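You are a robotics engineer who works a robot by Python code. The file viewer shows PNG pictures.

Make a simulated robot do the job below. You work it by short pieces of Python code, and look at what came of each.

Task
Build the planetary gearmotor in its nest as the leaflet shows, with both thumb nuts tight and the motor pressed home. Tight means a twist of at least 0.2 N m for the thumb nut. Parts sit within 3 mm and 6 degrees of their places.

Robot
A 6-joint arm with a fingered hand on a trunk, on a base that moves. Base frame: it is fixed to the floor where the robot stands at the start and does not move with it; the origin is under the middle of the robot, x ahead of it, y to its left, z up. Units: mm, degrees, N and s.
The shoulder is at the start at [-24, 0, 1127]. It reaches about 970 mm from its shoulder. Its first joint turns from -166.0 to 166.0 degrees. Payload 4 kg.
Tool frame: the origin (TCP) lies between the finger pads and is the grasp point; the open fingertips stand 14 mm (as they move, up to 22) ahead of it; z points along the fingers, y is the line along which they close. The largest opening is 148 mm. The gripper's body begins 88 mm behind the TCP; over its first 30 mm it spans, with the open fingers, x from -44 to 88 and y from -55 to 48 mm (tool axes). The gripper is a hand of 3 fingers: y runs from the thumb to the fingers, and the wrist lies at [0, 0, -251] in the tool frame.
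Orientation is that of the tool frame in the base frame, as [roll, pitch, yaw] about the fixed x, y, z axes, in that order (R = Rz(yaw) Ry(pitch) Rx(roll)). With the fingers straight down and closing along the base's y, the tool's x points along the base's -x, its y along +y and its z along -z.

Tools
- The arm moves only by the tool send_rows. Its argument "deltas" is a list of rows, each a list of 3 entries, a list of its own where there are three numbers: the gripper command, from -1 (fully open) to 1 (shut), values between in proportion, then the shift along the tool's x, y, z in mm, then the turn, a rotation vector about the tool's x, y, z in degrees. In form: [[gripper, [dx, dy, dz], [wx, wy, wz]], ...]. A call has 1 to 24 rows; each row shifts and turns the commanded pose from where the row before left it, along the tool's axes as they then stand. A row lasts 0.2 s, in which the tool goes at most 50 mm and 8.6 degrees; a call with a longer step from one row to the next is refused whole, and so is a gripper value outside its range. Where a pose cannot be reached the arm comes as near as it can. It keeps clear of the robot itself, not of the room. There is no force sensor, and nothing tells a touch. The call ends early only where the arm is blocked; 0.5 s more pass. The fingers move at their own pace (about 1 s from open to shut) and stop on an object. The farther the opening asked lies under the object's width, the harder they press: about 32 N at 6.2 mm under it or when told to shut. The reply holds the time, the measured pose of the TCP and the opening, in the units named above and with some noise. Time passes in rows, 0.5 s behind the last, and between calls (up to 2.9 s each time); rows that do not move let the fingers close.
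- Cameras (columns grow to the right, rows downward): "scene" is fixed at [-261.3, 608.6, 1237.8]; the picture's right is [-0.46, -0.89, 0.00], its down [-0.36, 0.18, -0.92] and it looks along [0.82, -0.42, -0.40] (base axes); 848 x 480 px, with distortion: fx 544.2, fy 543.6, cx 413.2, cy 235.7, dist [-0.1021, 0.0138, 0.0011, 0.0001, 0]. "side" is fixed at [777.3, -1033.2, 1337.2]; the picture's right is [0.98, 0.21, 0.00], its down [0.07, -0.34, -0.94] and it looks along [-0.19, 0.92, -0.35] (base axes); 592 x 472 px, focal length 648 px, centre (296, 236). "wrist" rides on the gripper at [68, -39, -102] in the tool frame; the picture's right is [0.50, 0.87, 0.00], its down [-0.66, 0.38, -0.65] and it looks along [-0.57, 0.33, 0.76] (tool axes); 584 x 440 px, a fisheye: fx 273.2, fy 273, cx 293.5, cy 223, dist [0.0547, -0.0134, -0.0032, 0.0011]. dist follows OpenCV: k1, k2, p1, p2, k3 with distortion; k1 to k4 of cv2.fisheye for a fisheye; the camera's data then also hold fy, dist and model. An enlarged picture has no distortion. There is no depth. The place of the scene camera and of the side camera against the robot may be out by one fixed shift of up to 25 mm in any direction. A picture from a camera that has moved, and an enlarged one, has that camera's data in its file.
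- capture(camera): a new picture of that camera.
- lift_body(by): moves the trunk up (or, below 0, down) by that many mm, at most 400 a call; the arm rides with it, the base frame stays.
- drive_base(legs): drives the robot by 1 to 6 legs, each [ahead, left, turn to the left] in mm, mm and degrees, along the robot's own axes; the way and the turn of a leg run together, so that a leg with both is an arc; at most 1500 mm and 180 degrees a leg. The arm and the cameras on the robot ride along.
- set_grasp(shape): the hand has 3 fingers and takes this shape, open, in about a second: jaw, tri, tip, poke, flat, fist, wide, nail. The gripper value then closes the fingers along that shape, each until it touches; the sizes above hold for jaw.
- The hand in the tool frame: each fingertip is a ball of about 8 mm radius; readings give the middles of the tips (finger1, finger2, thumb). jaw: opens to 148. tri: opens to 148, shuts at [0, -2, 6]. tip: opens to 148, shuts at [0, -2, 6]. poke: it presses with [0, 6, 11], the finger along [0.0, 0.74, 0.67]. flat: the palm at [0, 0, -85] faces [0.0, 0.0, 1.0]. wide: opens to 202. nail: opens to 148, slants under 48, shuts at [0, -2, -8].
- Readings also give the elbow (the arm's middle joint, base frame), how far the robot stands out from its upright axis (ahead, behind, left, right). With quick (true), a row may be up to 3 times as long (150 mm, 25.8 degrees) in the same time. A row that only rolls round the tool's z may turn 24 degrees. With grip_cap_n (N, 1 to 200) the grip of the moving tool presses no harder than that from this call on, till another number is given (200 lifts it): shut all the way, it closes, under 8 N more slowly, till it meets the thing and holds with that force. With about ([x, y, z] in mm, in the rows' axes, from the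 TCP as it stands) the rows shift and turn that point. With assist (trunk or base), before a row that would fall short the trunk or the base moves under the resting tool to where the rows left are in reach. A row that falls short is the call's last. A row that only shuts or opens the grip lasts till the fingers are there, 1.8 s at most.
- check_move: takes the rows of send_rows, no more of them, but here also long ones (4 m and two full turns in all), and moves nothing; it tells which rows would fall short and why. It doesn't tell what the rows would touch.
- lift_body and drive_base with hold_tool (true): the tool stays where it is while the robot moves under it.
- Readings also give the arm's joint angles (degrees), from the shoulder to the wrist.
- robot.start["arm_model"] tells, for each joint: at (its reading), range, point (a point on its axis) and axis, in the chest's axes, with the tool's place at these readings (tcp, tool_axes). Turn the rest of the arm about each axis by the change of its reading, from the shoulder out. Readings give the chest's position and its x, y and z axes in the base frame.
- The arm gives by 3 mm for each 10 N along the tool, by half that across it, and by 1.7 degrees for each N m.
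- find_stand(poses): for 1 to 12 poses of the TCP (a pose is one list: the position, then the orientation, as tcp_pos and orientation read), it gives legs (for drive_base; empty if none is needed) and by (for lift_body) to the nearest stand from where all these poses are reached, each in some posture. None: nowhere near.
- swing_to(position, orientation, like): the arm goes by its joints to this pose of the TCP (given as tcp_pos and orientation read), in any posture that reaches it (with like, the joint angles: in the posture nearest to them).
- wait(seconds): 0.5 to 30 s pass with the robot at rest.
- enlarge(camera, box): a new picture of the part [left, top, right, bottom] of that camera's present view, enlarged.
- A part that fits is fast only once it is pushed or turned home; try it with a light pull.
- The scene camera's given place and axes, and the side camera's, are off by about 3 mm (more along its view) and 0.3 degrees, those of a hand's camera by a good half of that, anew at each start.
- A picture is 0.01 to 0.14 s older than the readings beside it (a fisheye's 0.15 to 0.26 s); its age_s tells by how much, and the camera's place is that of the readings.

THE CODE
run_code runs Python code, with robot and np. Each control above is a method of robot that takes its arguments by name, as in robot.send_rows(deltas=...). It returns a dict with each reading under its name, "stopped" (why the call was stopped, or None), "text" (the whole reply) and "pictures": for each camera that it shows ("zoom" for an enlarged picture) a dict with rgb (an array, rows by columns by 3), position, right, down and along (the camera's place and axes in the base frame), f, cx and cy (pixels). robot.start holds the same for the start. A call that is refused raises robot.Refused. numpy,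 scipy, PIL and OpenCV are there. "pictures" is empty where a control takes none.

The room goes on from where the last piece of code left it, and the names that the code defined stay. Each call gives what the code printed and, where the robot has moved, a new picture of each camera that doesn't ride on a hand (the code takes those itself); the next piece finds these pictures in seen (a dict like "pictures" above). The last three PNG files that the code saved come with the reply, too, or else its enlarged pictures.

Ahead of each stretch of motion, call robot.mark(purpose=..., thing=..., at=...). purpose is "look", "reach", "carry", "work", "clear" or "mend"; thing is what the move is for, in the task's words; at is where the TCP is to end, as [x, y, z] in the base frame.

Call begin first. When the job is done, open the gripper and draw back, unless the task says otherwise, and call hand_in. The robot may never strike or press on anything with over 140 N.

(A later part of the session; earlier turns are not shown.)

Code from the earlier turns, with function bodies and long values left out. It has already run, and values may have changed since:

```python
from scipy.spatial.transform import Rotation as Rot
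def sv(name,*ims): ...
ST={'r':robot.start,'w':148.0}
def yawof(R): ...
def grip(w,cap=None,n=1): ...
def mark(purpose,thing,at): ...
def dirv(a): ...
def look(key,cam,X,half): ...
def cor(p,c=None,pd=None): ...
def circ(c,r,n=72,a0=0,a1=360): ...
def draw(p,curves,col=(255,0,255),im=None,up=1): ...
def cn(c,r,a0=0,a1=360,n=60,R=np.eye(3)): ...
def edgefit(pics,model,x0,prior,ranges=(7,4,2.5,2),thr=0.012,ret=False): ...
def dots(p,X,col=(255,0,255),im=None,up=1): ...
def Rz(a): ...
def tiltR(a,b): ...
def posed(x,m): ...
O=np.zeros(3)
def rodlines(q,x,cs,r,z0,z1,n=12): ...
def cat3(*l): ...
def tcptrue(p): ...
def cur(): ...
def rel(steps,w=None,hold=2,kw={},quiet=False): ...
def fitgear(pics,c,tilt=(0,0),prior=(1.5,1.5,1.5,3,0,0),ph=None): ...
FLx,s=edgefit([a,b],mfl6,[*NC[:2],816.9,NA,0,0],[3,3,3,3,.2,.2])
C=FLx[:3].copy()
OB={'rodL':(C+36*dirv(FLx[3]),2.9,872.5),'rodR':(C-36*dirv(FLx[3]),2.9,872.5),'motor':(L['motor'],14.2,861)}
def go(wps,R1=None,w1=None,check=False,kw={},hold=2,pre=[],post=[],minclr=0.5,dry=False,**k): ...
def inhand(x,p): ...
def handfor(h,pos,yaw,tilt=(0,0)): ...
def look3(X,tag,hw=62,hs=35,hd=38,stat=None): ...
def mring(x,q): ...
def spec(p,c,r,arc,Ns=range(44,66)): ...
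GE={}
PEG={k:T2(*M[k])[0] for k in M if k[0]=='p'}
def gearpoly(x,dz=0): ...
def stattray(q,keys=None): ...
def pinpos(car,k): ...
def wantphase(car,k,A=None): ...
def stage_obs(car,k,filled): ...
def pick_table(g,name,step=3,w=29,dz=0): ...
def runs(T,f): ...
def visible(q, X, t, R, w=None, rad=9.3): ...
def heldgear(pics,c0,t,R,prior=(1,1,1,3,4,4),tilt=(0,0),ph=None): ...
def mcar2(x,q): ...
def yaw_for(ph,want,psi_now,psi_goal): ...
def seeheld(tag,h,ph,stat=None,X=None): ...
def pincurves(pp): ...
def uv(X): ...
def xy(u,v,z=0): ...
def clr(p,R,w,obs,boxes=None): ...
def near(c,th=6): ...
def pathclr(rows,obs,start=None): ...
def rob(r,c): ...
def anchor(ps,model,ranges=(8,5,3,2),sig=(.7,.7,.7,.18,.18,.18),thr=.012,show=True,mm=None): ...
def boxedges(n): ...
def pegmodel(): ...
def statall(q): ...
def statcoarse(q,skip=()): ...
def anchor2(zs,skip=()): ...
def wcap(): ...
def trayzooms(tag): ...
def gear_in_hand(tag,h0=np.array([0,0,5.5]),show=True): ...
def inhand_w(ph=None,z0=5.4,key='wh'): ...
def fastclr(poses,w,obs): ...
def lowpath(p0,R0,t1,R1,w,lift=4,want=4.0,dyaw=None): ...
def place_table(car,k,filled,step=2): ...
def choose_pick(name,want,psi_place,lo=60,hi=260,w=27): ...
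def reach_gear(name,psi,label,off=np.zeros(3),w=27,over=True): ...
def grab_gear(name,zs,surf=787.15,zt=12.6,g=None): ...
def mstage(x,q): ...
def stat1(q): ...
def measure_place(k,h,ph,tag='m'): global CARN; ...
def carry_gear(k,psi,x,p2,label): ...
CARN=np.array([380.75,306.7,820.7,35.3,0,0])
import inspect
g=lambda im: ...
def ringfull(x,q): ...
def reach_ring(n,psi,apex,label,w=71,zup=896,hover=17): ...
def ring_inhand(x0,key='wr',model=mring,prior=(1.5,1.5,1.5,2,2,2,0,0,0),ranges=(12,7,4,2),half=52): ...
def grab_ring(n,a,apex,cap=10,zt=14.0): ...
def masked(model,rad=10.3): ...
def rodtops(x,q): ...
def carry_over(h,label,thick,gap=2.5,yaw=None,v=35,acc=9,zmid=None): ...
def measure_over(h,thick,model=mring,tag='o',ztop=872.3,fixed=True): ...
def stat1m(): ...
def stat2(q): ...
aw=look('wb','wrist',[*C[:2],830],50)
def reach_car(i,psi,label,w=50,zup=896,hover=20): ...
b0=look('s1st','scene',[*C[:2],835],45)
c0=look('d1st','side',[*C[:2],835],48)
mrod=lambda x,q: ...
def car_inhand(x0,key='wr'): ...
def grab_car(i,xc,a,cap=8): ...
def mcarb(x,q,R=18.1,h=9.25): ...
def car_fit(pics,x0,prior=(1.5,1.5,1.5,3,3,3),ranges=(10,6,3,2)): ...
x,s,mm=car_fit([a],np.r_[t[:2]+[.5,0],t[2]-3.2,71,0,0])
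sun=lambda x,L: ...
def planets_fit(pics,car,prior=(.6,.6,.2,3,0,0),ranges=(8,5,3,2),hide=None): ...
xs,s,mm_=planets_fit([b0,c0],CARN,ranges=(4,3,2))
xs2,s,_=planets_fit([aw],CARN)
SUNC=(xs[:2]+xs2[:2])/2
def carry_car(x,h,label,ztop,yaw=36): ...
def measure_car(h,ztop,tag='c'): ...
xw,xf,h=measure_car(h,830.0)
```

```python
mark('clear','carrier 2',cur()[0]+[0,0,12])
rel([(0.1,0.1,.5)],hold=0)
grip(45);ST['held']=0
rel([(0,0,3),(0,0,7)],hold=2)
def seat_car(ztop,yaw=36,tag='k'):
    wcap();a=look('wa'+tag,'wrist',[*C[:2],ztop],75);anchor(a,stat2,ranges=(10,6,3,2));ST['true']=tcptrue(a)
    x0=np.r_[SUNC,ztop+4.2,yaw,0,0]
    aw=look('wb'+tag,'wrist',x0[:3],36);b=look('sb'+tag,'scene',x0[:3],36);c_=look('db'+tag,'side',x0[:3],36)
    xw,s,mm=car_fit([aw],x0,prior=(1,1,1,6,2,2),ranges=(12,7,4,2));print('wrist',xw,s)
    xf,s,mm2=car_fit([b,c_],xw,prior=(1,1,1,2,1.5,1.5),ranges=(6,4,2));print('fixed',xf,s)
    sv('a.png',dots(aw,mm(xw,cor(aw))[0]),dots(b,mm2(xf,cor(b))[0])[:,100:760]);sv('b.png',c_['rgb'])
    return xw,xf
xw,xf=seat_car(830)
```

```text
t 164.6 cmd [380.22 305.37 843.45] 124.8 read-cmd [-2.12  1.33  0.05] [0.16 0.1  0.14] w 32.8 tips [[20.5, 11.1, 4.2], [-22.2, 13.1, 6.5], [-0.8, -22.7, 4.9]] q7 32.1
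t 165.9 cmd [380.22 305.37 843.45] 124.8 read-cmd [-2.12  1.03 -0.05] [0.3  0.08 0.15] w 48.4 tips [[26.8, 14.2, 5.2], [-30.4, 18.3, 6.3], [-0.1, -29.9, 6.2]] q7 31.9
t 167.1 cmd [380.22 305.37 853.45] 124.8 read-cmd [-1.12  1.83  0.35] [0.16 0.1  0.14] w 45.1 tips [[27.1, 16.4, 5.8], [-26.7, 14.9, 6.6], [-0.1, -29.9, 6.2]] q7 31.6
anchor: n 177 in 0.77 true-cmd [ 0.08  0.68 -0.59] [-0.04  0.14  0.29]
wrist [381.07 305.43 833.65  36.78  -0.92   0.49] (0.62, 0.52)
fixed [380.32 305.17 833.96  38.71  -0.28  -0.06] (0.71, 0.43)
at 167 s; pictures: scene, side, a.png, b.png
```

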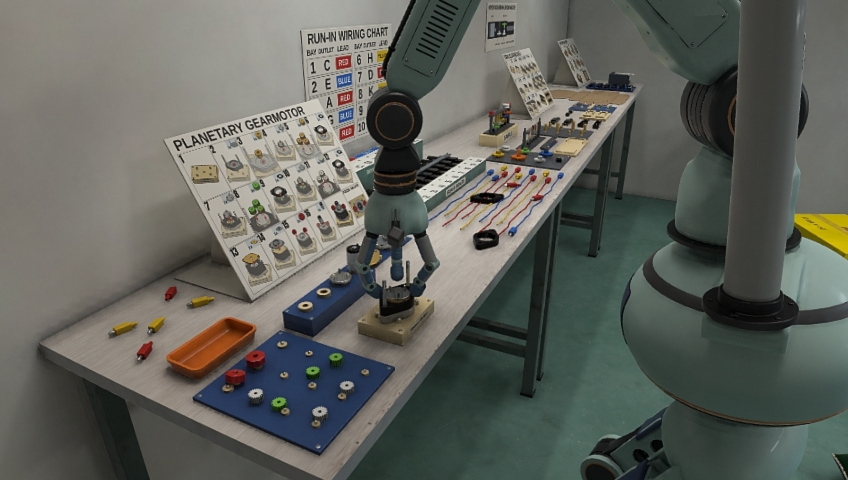

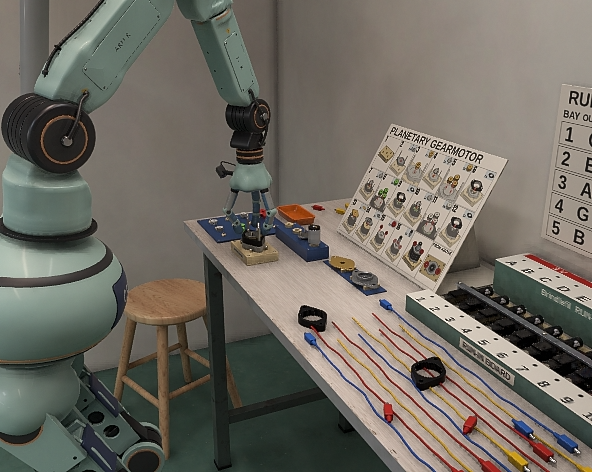

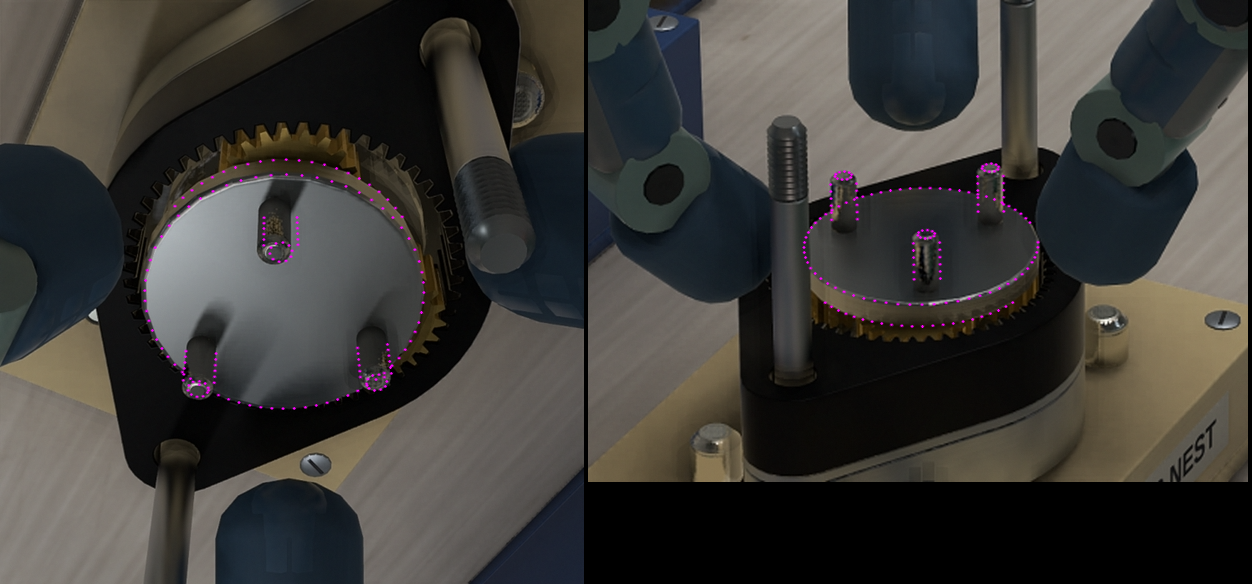

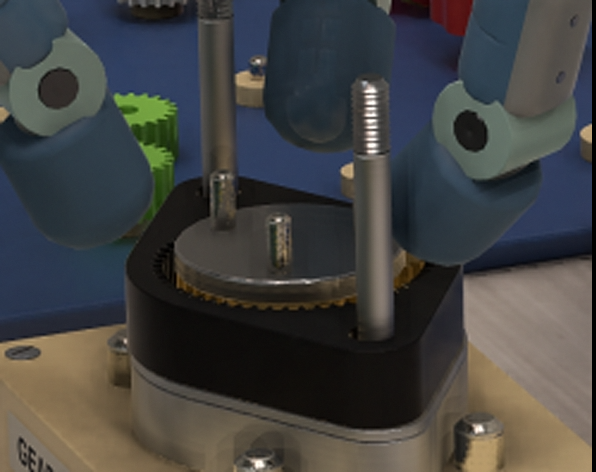

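```python
CARN=np.r_[(xw[:3]+xf[:3])/2,38.0,0,0];CARN[2]=834.0;ST['filled']=[]
stat1=stat2
OB['car2n']=(CARN[:3].copy(),18.2,834.2)
for k,f in((0,[]),(2,[0]),(1,[0,2])):
    T=place_table(CARN,k,f);T=T[(T[:,0]>100)&(T[:,0]<215)];print(k,T[T[:,2]>T[:,2].max()-1.2].round(1).tolist())
for n,k,ps in(('G1',0,125),('G2',2,174),('G3',1,188),('G3',2,174),('G2',1,188)): print(choose_pick(n,wantphase(CARN,k),ps))
```

```text
0 [[120.0, 11.8, 9.2], [122.0, 12.8, 9.3], [124.0, 13.8, 9.3], [126.0, 14.8, 9.3], [128.0, 14.0, 9.3], [130.0, 12.9, 9.3], [132.0, 11.9, 9.3], [134.0, 10.8, 9.3], [136.0, 9.7, 9.2]]
2 [[172.0, 7.1, 6.0], [174.0, 8.4, 6.5], [176.0, 8.6, 7.2], [178.0, 8.1, 6.1]]
1 [[180.0, 5.2, 2.0], [182.0, 6.0, 2.2], [184.0, 6.7, 2.5], [186.0, 7.4, 2.8], [188.0, 8.1, 3.1], [190.0, 8.8, 2.8], [192.0, 9.4, 2.5], [194.0, 10.0, 2.2], [196.0, 9.5, 2.0]]
G1 [(np.float64(64.3), np.float64(10.1)), (np.float64(81.5), np.float64(12.2)), (np.float64(98.6), np.float64(6.0)), (np.float64(115.7), np.float64(0.6)), (np.float64(132.9), np.float64(-1.7)), (np.float64(150.0), np.float64(-0.5)), (np.float64(167.2), np.float64(4.1)), (np.float64(184.3), np.float64(10.1)), (np.float64(201.5), np.float64(12.2)), (np.float64(218.6), np.float64(6.0)), (np.float64(235.7), np.float64(0.6)), (np.float64(252.9), np.float64(-1.7))]
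98.6
G2 [(np.float64(61.8), np.float64(-7.1)), (np.float64(78.9), np.float64(-7.4)), (np.float64(96.1), np.float64(-3.4)), (np.float64(113.2), np.float64(3.2)), (np.float64(130.3), np.float64(8.7)), (np.float64(147.5), np.float64(3.1)), (np.float64(164.6), np.float64(-2.2)), (np.float64(181.8), np.float64(-7.1)), (np.float64(198.9), np.float64(-7.4)), (np.float64(216.1), np.float64(-3.4)), (np.float64(233.2), np.float64(3.2)), (np.float64(250.3), np.float64(8.7))]
147.5
G3 [(np.float64(63.8), np.float64(-8.4)), (np.float64(80.9), np.float64(-9.0)), (np.float64(98.0), np.float64(-4.7)), (np.float64(115.2), np.float64(-3.3)), (np.float64(132.3), np.float64(-1.6)), (np.float64(149.5), np.float64(1.5)), (np.float64(166.6), np.float64(-3.5)), (np.float64(183.8), np.float64(-8.4)), (np.float64(200.9), np.float64(-9.0)), (np.float64(218.0), np.float64(-4.7)), (np.float64(235.2), np.float64(-3.3)), (np.float64(252.3), np.float64(-1.6))]
149.5
G3 [(np.float64(66.9), np.float64(-9.1)), (np.float64(84.0), np.float64(-8.4)), (np.float64(101.2), np.float64(-3.4)), (np.float64(118.3), np.float64(-3.1)), (np.float64(135.5), np.float64(-1.1)), (np.float64(152.6), np.float64(2.2)), (np.float64(169.8), np.float64(-4.8)), (np.float64(186.9), np.float64(-9.1)), (np.float64(204.0), np.float64(-8.4)), (np.float64(221.2), np.float64(-3.4)), (np.float64(238.3), np.float64(-3.1)), (np.float64(255.5), np.float64(-1.1))]
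152.6
G2 [(np.float64(75.8), np.float64(-7.7)), (np.float64(92.9), np.float64(-4.4)), (np.float64(110.1), np.float64(2.1)), (np.float64(127.2), np.float64(7.8)), (np.float64(144.3), np.float64(4.1)), (np.float64(161.5), np.float64(-1.3)), (np.float64(178.6), np.float64(-6.2)), (np.float64(195.8), np.float64(-7.7)), (np.float64(212.9), np.float64(-4.4)), (np.float64(230.1), np.float64(2.1)), (np.float64(247.2), np.float64(7.8))]
144.3
at 167 s; pictures: none, as the robot has not moved
```

```python
zs,a=reach_gear('G1',98.6,'green planet gear 1')
x,s=fitgear(a,GE['G1'][:3]);print(x,s,GE['G1'])
def stack_fixed(tag='f'):
    global CARN
    b0=look('s'+tag,'scene',CARN[:3]+[0,0,8],42);c0=look('d'+tag,'side',CARN[:3]+[0,0,8],44)
    mrod=lambda x,q:posed(x,rodlines(q,x,[(36,0),(-36,0)],2.8,ST['z0'],42))
    xr,s=edgefit([b0,c0],mrod,FLx,[1,1,0,1,0,0],ranges=(4,3,2));print('rods',xr[:4],s)
    mod=mcarb if not ST['filled'] else mstage
    xc,s=edgefit([b0,c0],mod,CARN,[1,1,.4,3,0,0],ranges=(6,4,2));print('carrier',xc[:4],s)
    sv('b.png',dots(b0,mod(xc,cor(b0))[0]),dots(c0,mod(xc,cor(c0))[0]));return xr,xc
xr_,xc_=stack_fixed()
sv('a.png',draw(a,[gearpoly(x)]))
```

```text
clearance {'rodL': 4.7, 'rodR': 3.1}
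11 rows; t 169.4 cmd [314.24 430.24 815.3 ] 98.6 read-cmd [0.06 2.46 1.3 ] [ 0.11 -0.08  0.2 ] w 25.7 tips [[18.0, 12.0, 6.1], [-19.1, 10.3, 5.8], [-0.1, -21.7, 6.2]] q7 68.7
anchor: n 1008 in 0.98 true-cmd [0.   1.37 1.03] [-0.09 -0.38  0.27]
[314.17 430.35 800.3   14.81   0.     0.  ] (0.97, 0.13) [314.24 430.24 800.1   14.74   0.     0.  ]
rods [380.95 306.65 816.82 125.55] (0.92, 0.32)
carrier [380.33 305.22 833.94  38.8 ] (0.69, 0.47)
at 169 s; pictures: scene, side, b.png, a.png
```

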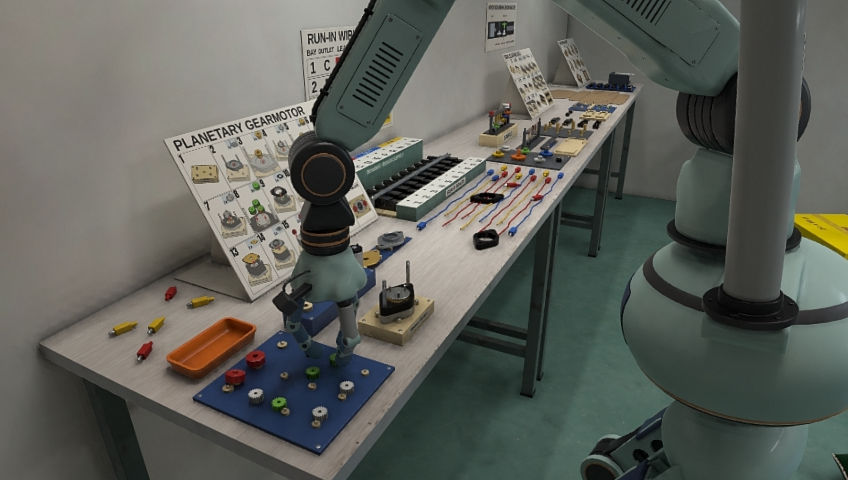

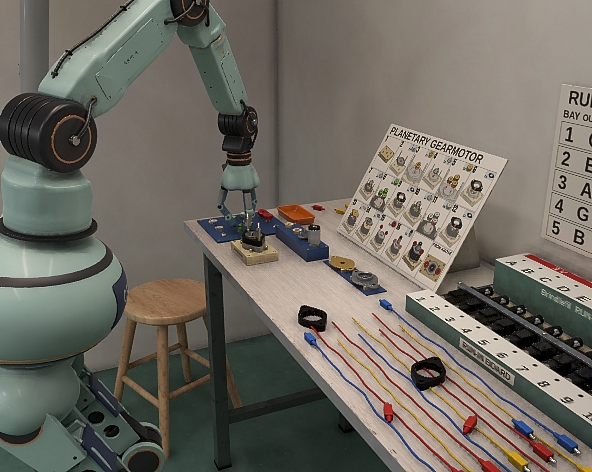

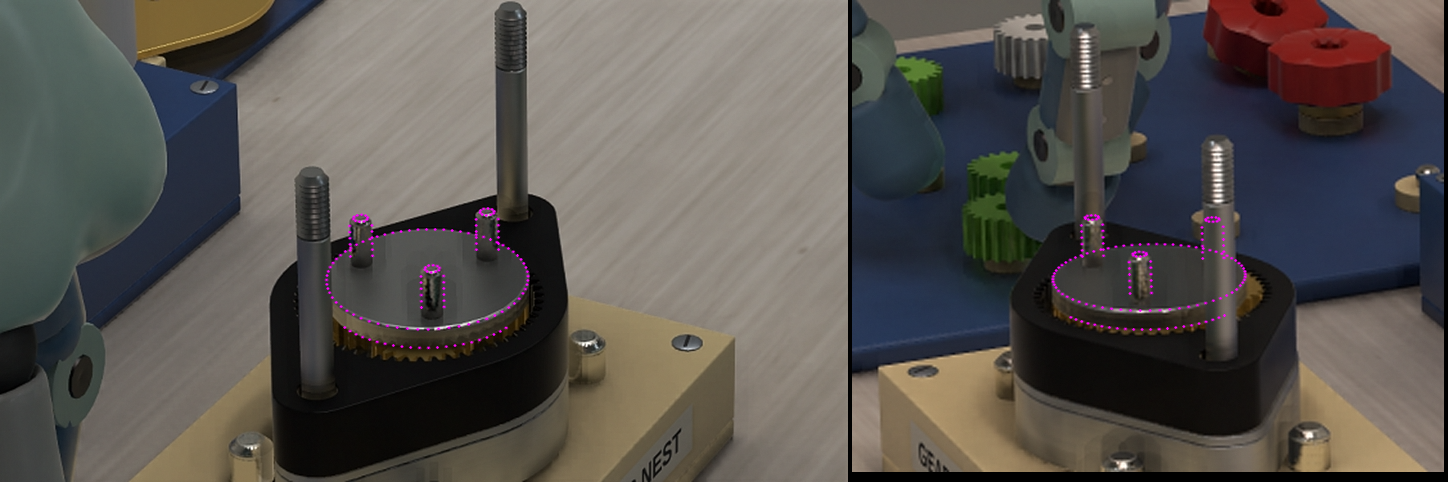

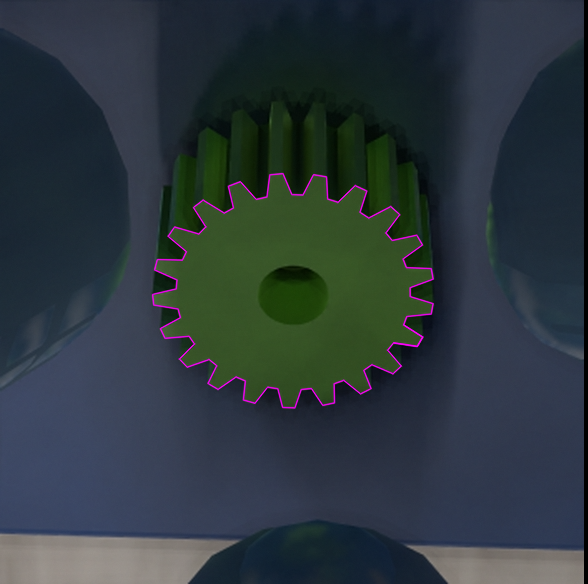

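```python
FLx[:2]=[381.0,306.68];FLx[3]=125.65;CARN[:4]=[380.5,305.25,834.0,38.5]
p2,x=grab_gear('G1',zs,surf=791.15,zt=13.2)
b=look('sp','scene',cur()[0]-[0,0,8],30)
sv('a.png',draw(p2,[gearpoly(x)]),draw(b,[gearpoly(x)])[:,130:730])
```

```text
t 170.3 cmd [314.24 430.24 804.35] 98.9 read-cmd [-0.84  0.26 -1.15] [ 0.2   0.3  -0.07] w 25.6 tips [[18.2, 11.1, 6.6], [-19.1, 10.3, 5.8], [-0.1, -21.7, 6.2]] q7 69.0
t 171.4 cmd [314.24 430.24 804.35] 98.9 read-cmd [-1.14  0.06 -1.25] [ 0.2   0.3  -0.07] w 9.5 tips [[13.4, 6.3, 5.8], [-11.8, 7.1, 5.9], [0.0, -13.0, 6.3]] q7 69.0
t 172.9 cmd [314.24 430.24 811.85] 98.9 read-cmd [-0.64  0.56 -2.35] [ 0.2   0.3  -0.07] w 10.3 tips [[13.4, 6.3, 5.8], [-11.8, 7.1, 5.9], [0.0, -13.0, 6.3]] q7 68.9
in hand [0.37 1.56 3.93] on plane [-0.57  2.13] tilt [1.38 0.27] ph 1.1 (1.0, 0.09)
at 173 s; pictures: scene, side, a.png
```

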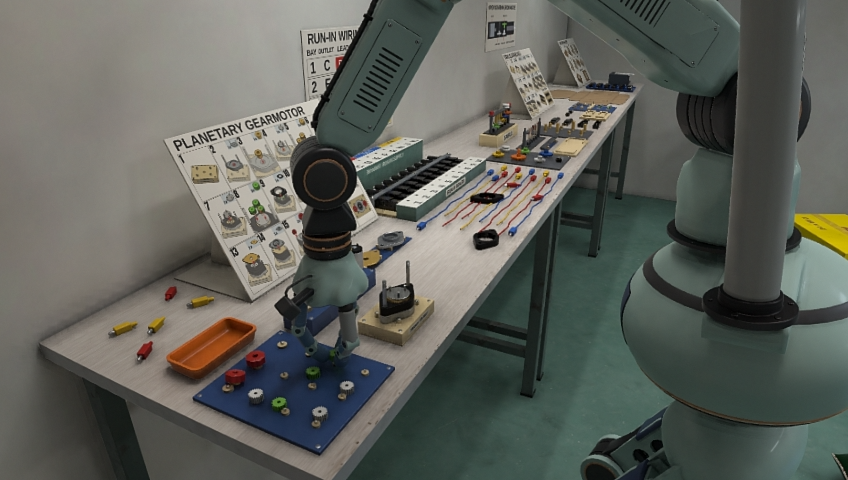

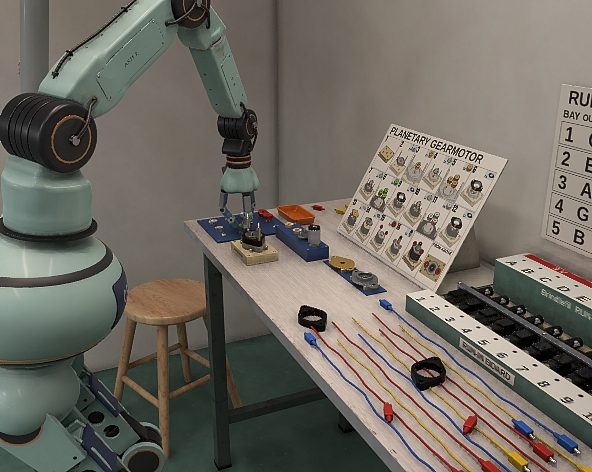

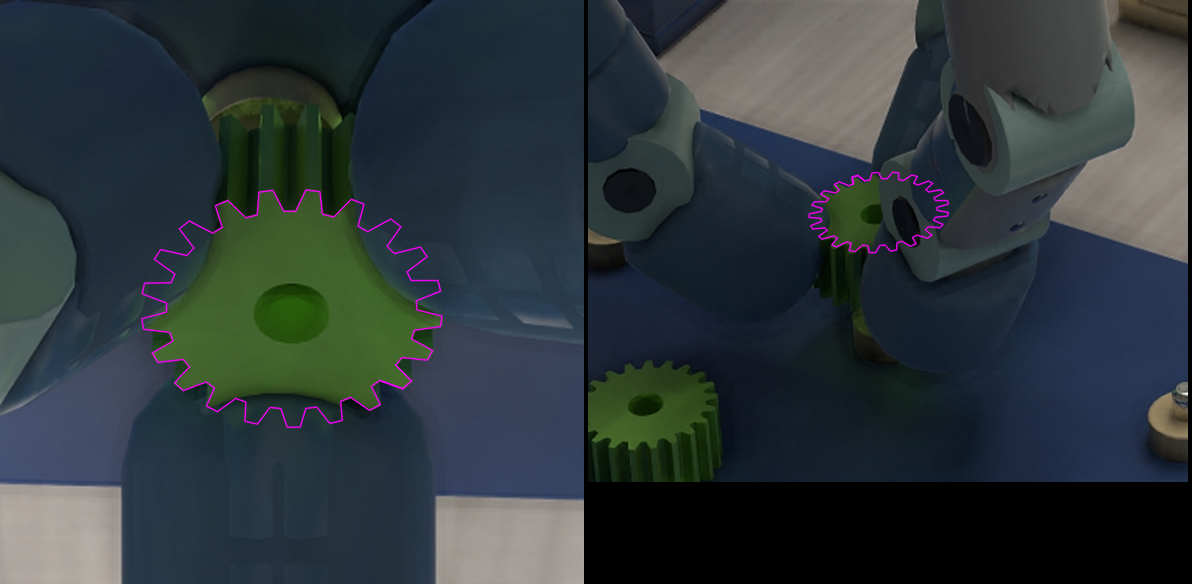

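```python
def mcar2(x,q,R=18.1,h=9.25):
    ps=[13.2*dirv(120*k) for k in range(3) if k not in ST.get('filled',[])]
    az=np.degrees(np.arctan2(*(q['position']-x[:3])[1::-1]))-x[3]
    l=[cn(O,R,az+70,az+290,n=40),cn([0,0,-.15],R,az-70,az+70,n=20),cn([0,0,-3.9],R,az-55,az+55,n=16)]
    if ps: l+=[rodlines(q,x,ps,2.0,1.5,h-1.5,7)]+[cn(p+[0,0,h],1.3,n=12) for p in ps]
    return posed(x,cat3(*l))
x,h,d=carry_gear(0,125,x,p2,'green planet gear 1')
```

```text
phase error left -3.1
low path: clearance 6.4 length 248 from 63
clearance {}
17 rows; t 176.4 cmd [389.66 312.37 858.13] 123.5 read-cmd [-1.06  0.13 -0.03] [ 0.36  0.54 -0.37] w 11.1 tips [[13.4, 6.3, 5.8], [-11.8, 7.1, 5.9], [0.4, -11.5, 6.0]] q7 31.0
anchor: n 189 in 0.83 true-cmd [ 0.32 -0.56 -0.24] [ 0.12  0.3  -0.27]
carrier(w) [380.38 305.09 834.62  37.44] (0.7, 0.34)
carrier(all) [380.55 304.96 834.01  37.52] (0.56, 0.62)
in hand [0.68 1.74 3.74] on plane [-0.38  2.38] tilt [-1.94 -1.34] ph 8.8 (1.0, 0.08)
bottom-pin top [ 0.38 -0.09  1.83] phase 8.8 want 7.1
at 176 s; pictures: scene, side, a.png
```

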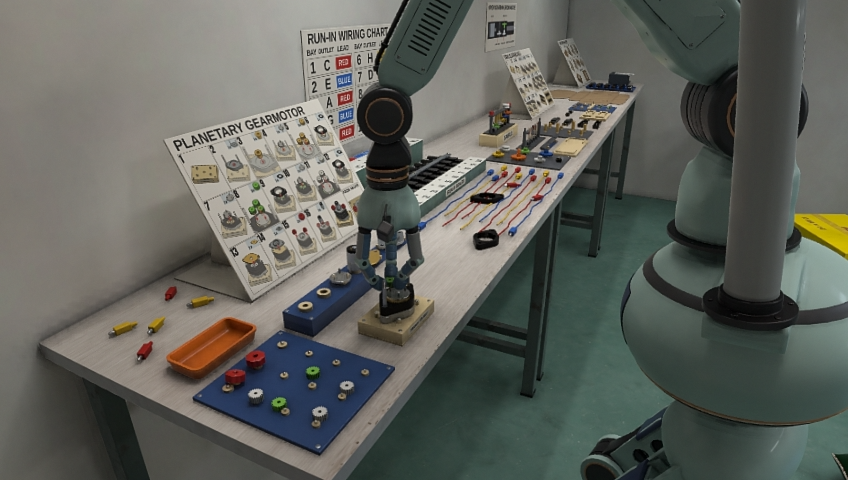

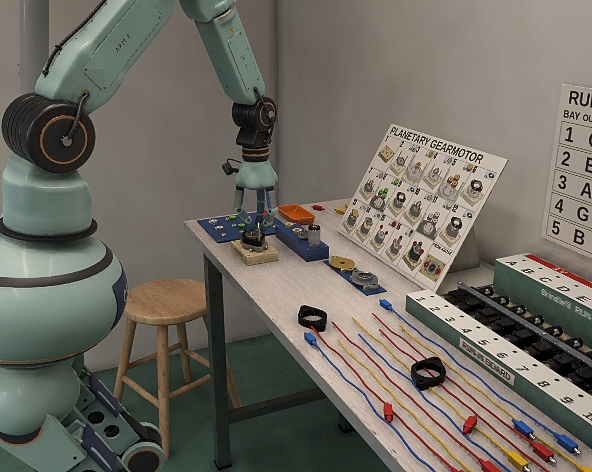

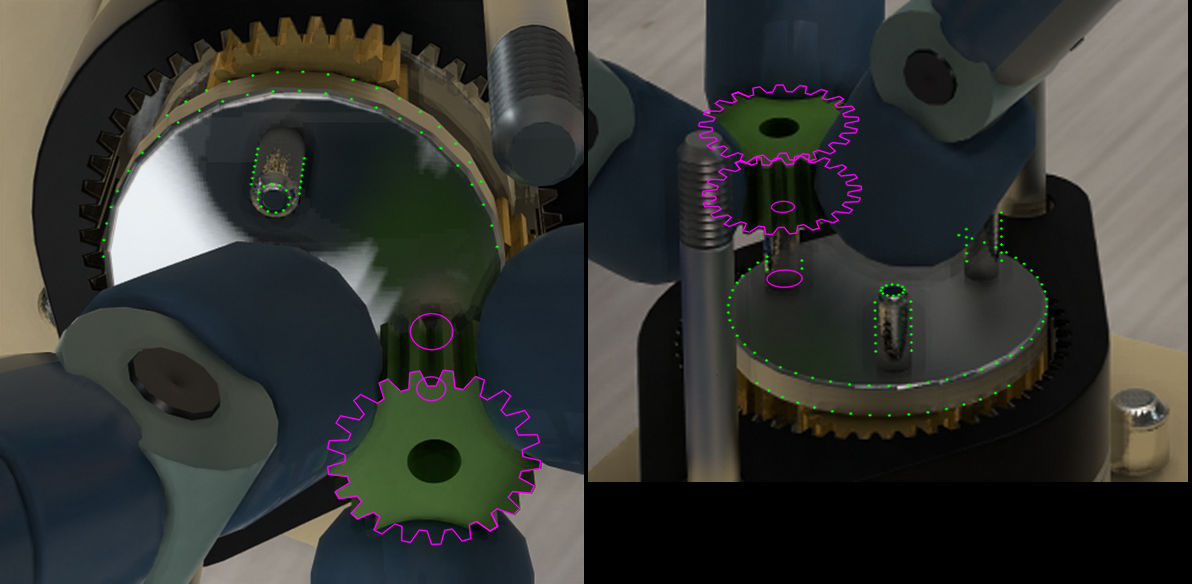

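```python
mark('carry','green planet gear 1',cur()[0]+[0,1.5,-9])
rel([(-.35,.1,-.6),(0,0,-1.4),(0,0,-2.2),(0,0,-2.6)])
x,h,d=measure_place(0,h,x[3])
```

```text
t 177.7 cmd [389.31 312.47 851.33] 123.5 read-cmd [-0.21  0.43 -0.53] [ 0.36  0.54 -0.37] w 11.2 tips [[11.9, 7.2, 5.9], [-11.8, 7.1, 5.9], [0.4, -11.5, 6.0]] q7 31.3
anchor: n 175 in 0.81 true-cmd [ 0.36 -1.24 -1.13] [ 0.14  0.35 -0.22]
carrier(w) [379.2  305.78 837.34  35.95] (0.48, 0.66)
carrier(all) [379.16 305.79 837.49  36.38] (0.39, 0.49)
in hand [0.22 1.88 3.66] on plane [-0.9   2.55] tilt [-0.6  -0.68] ph 7.2 (1.0, 0.16)
bottom-pin top [ 1.44 -1.28 -8.88] phase 7.2 want 9.1
at 178 s; pictures: scene, side, a.png
```

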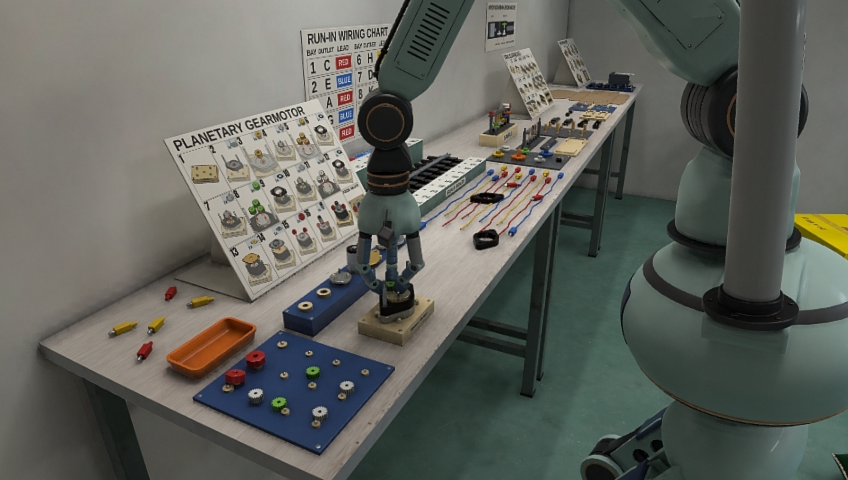

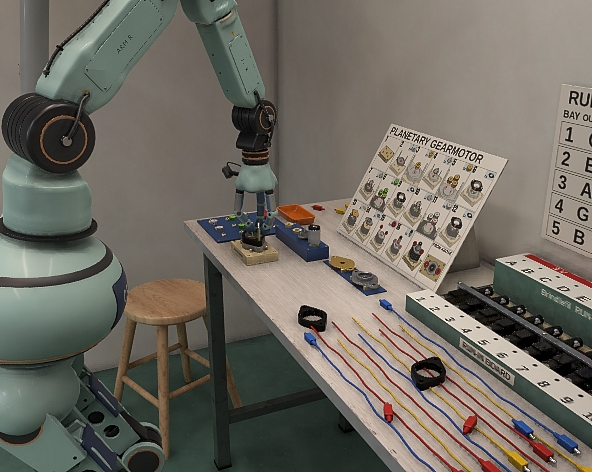

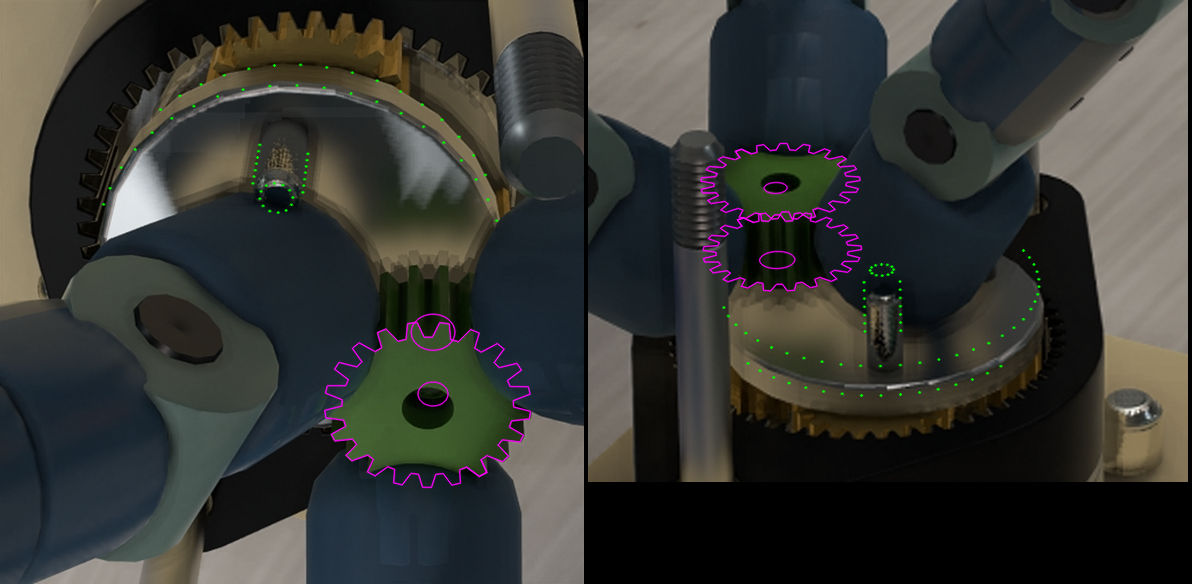

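```python
src=inspect.getsource(measure_place).replace('[.4,.4,.1,2,0,0]','[.5,.5,0,2,0,0]')
exec(src)
CARN=np.r_[380.5,305.05,834.1,37.5,0,0]
x,h,d=measure_place(0,h,x[3])
```

```text
anchor: n 172 in 0.8 true-cmd [ 0.39 -1.24 -1.23] [ 0.1   0.35 -0.22]
carrier(w) [380.34 304.8  834.1   36.17] (0.56, 0.54)
carrier(all) [380.26 304.84 834.1   35.74] (0.58, 0.58)
in hand [0.27 1.85 3.58] on plane [-0.89  2.55] tilt [-0.62 -0.7 ] ph 7.2 (1.0, 0.07)
bottom-pin top [ 0.26 -0.25 -5.58] phase 7.2 want 9.5
at 178 s; pictures: a.png
```

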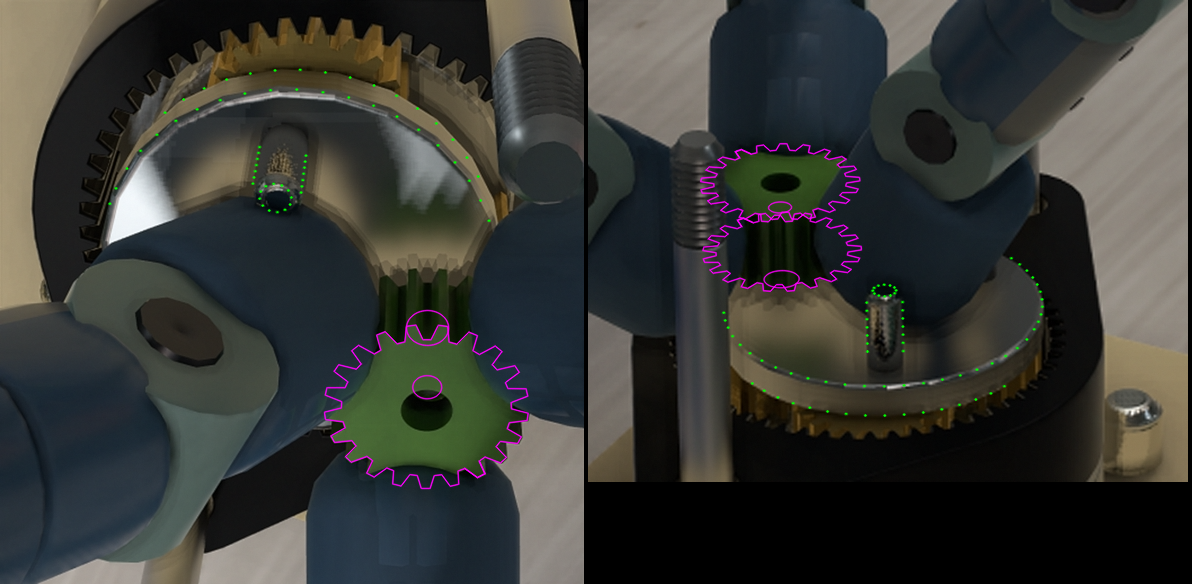

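```python
rel([(.4,1.2,-.4),(.4,1.2,-.4)],hold=2)
CARN[:4]=[381,306.2,834.1,39]
x,h,d=measure_place(0,h,x[3])
```

```text
t 178.6 cmd [390.11 314.87 850.53] 123.5 read-cmd [ 0.49 -0.67 -0.33] [ 0.36  0.54 -0.37] w 11.1 tips [[13.6, 6.2, 5.9], [-11.6, 8.1, 6.2], [0.4, -11.5, 6.0]] q7 31.2
anchor: n 171 in 0.89 true-cmd [ 0.92 -1.24 -0.31] [ 0.13  0.36 -0.26]
carrier(w) [381.49 306.23 834.1   41.04] (0.58, 0.59)
carrier(all) [381.43 306.37 834.1   41.51] (0.52, 0.59)
in hand [0.25 1.83 3.59] on plane [-0.91  2.53] tilt [-0.9  -0.62] ph 7.1 (0.98, 0.04)
bottom-pin top [ 1.18 -0.36 -5.47] phase 7.1 want 1.1
at 179 s; pictures: scene, side, a.png
```

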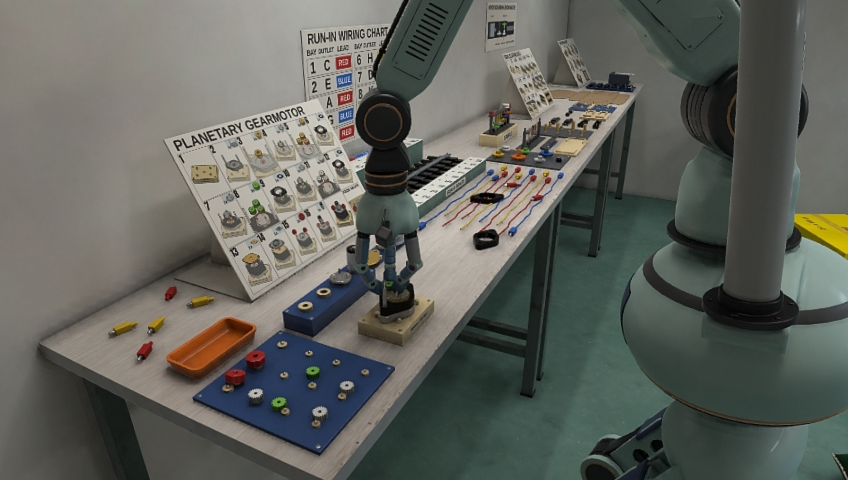

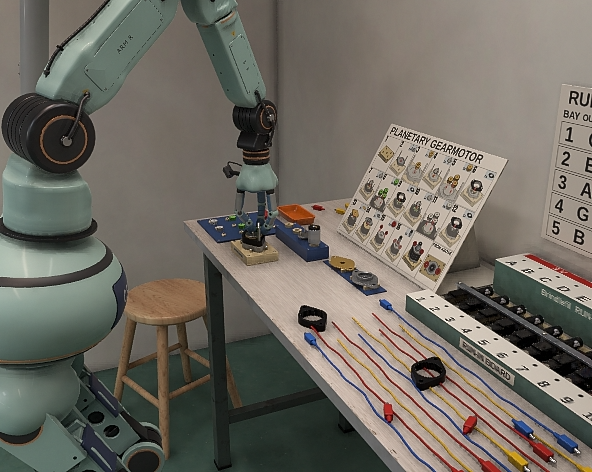

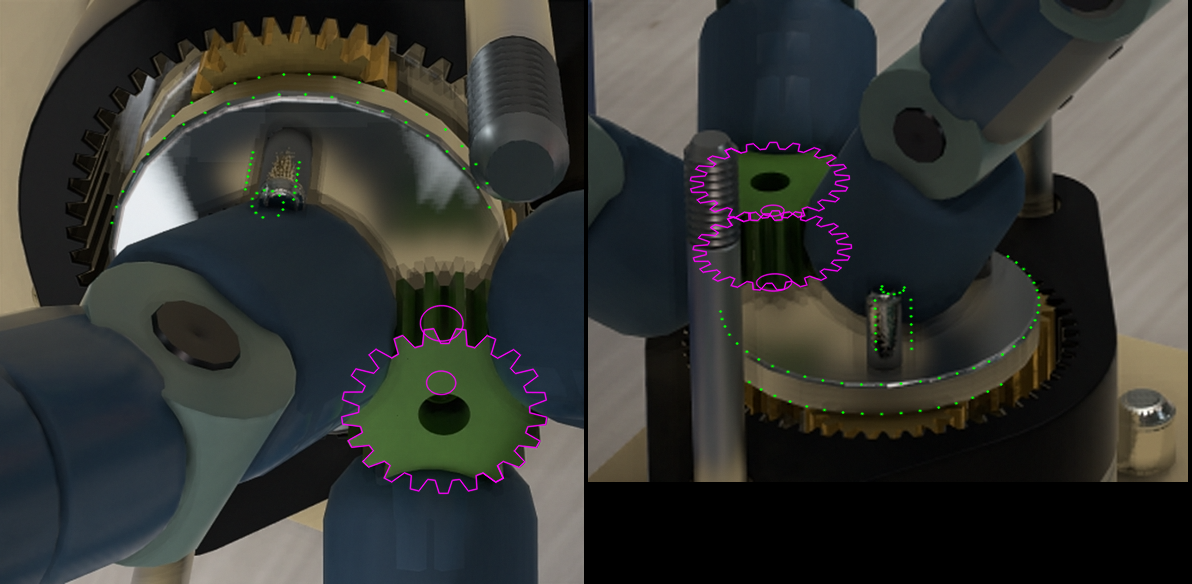

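```python
def release_gear(k,label,w=23,pre=None):
    if pre is not None: rel(pre,hold=0,quiet=True)
    mark('clear',label,cur()[0]+[0,0,10])
    grip(w);ST['held']=0
    rel([(0,0,3),(0,0,7)],hold=2)
    ST['filled']=sorted(ST['filled']+[k])
    a,b,c_=look3(CARN[:3]+[0,0,8],'q',hw=66,hs=30,hd=32);ST['true']=tcptrue(a)
    ac=look('wc','wrist',CARN[:3]+[0,0,5],27)
    cv=[circ(pinpos(CARN,j)+[0,0,9],9) for j in ST['filled']]
    sv('a.png',draw(ac,cv),draw(b,cv)[:,130:730]);return ac,b,c_
CARN[3]=36.5
ac,b,c_=release_gear(0,'green planet gear 1',pre=[(-.2,0,-1)])
mm=masked(mstage);xc,s=edgefit([ac,b,c_],mm,CARN,[.5,.5,0,2,0,0],ranges=(8,5,3,2));print(xc,s)
```

```text
t 180.2 cmd [389.91 314.87 849.53] 123.5 read-cmd [-0.01 -1.47 -0.63] [ 0.36  0.54 -0.37] w 22.1 tips [[17.3, 9.6, 6.1], [-15.8, 9.9, 6.8], [-0.4, -19.2, 5.9]] q7 31.2
t 181.1 cmd [389.91 314.87 859.53] 123.5 read-cmd [-0.21 -0.57 -3.23] [ 0.36  0.54 -0.37] w 22.2 tips [[17.3, 9.6, 6.1], [-15.8, 9.9, 6.8], [-0.4, -19.2, 5.9]] q7 30.9
anchor: n 178 in 0.8 true-cmd [ 1.01 -1.33 -0.58] [ 0.14  0.23 -0.22]
[381.51 306.53 834.1   37.39   0.     0.  ] (0.48, 0.69)
at 181 s; pictures: scene, side, a.png
```

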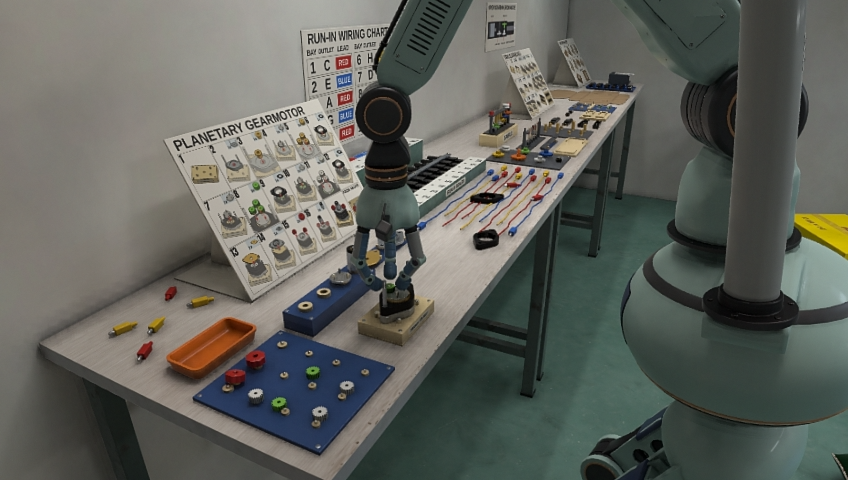

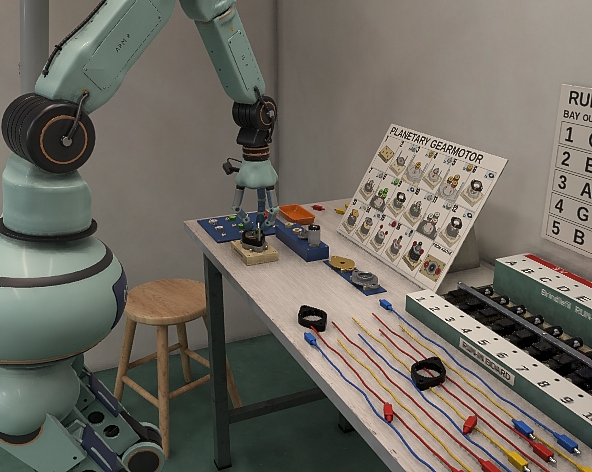

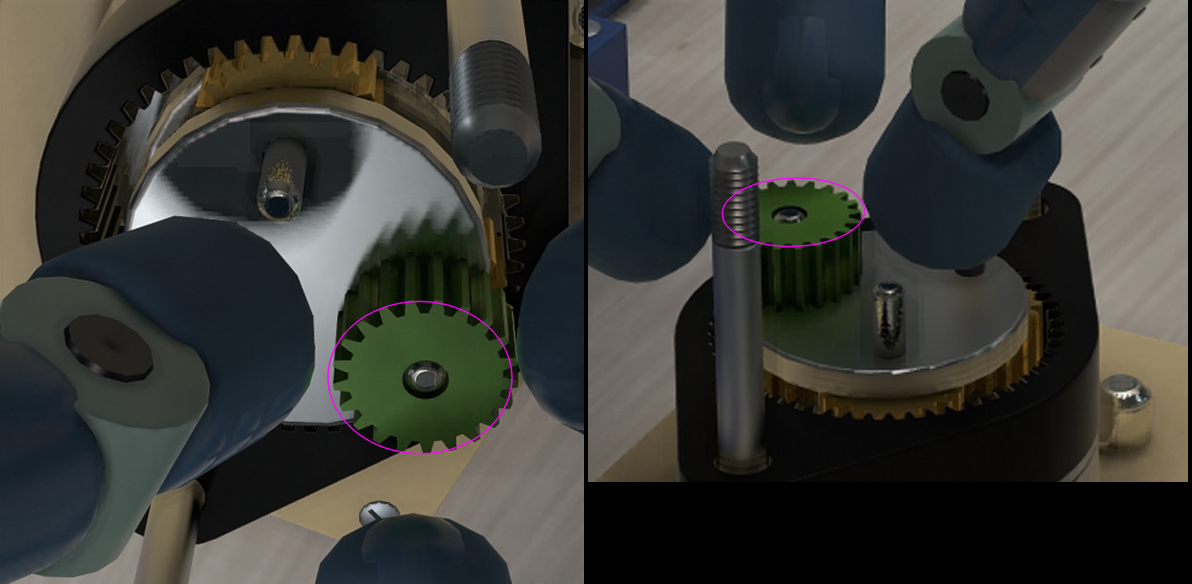

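```python
CARN=xc.copy()
PEG['pG1']=np.r_[314.2,430.3,794.6];OB['pG1']=(PEG['pG1'],2,794.7);OB['pG1b']=(PEG['pG1'],5.1,791)
psi=choose_pick('G2',wantphase(CARN,2),175)
zs,a=reach_gear('G2',psi,'green planet gear 2')
x,s=fitgear(a,GE['G2'][:3]);print(x,s,GE['G2'])
xr_,xc_=stack_fixed()
sv('a.png',draw(a,[gearpoly(x)]))
```

```text
G2 [(np.float64(62.4), np.float64(-7.3)), (np.float64(79.6), np.float64(-6.8)), (np.float64(96.7), np.float64(-1.9)), (np.float64(113.9), np.float64(3.4)), (np.float64(131.0), np.float64(8.5)), (np.float64(148.1), np.float64(2.8)), (np.float64(165.3), np.float64(-2.4)), (np.float64(182.4), np.float64(-7.3)), (np.float64(199.6), np.float64(-6.8)), (np.float64(216.7), np.float64(-1.9)), (np.float64(233.9), np.float64(3.4)), (np.float64(251.0), np.float64(8.5))]
clearance {'rodL': 5.8}
12 rows; t 183.6 cmd [304.21 466.24 811.4 ] 148.1 read-cmd [-0.61  1.36  0.7 ] [ 0.38  0.23 -0.4 ] w 25.3 tips [[18.3, 10.9, 6.1], [-18.5, 10.3, 6.7], [0.1, -21.2, 5.9]] q7 20.1
anchor: n 806 in 1.0 true-cmd [ 1.25 -0.02  1.37] [ 0.34  0.19 -0.17]
[304.32 466.33 796.09  14.71   0.     0.  ] (0.99, 0.08) [304.21 466.23 796.2   14.63   0.     0.  ]
rods [380.8  306.67 816.82 125.57] (0.95, 0.49)
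carrier [381.39 306.63 833.96  38.23] (0.61, 0.55)
at 184 s; pictures: scene, side, b.png, a.png
```

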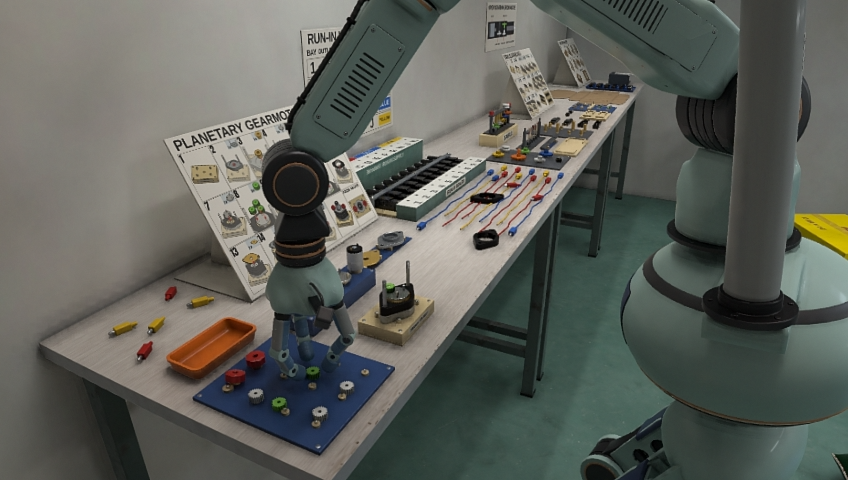

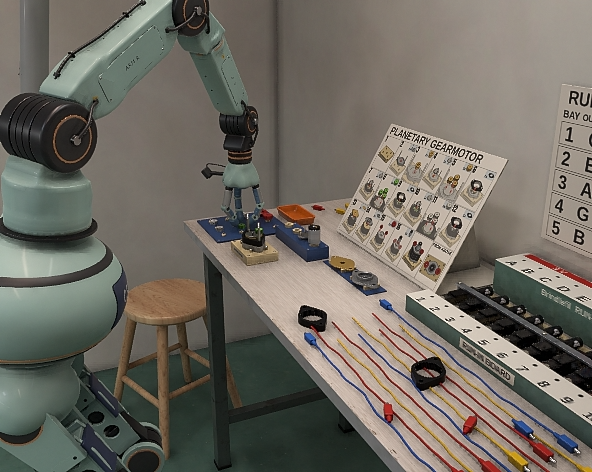

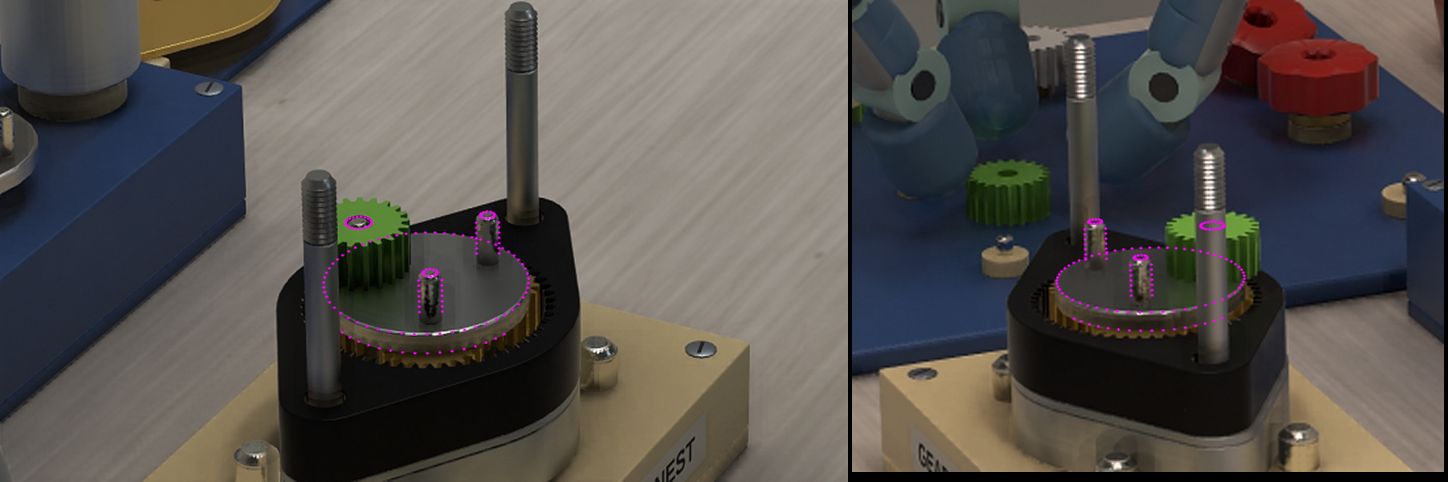

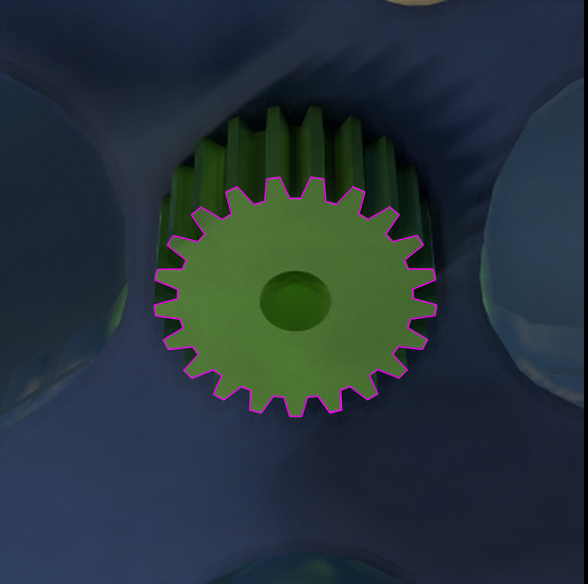

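```python
CARN[:4]=[381.45,306.55,834.05,37.8]
p2,x=grab_gear('G2',zs)
b=look('sp','scene',cur()[0]-[0,0,8],30)
sv('a.png',draw(p2,[gearpoly(x)]),draw(b,[gearpoly(x)])[:,130:730])
```

```text
t 184.7 cmd [304.21 466.23 799.75] 147.9 read-cmd [-0.11  1.27  1.05] [-0.04  0.1  -0.23] w 26.5 tips [[18.3, 10.9, 6.1], [-18.5, 10.3, 6.7], [0.1, -21.2, 5.9]] q7 20.3
t 185.4 cmd [304.21 466.23 799.75] 147.9 read-cmd [-0.21  1.47  1.25] [ 0.05  0.05 -0.23] w 13.9 tips [[13.4, 6.9, 6.6], [-12.6, 8.3, 6.1], [0.4, -14.9, 6.1]] q7 20.4
t 186.7 cmd [304.21 466.23 807.25] 147.9 read-cmd [-0.71  0.67  0.95] [ 0.05  0.05 -0.23] w 15.7 tips [[12.7, 6.8, 4.7], [-12.1, 6.4, 5.0], [-0.2, -14.3, 4.0]] q7 20.4
in hand [ 0.08 -0.12  5.08] on plane [-0.13 -0.01] tilt [0.15 0.53] ph 15.2 (1.0, 0.19)
at 187 s; pictures: scene, side, a.png
```

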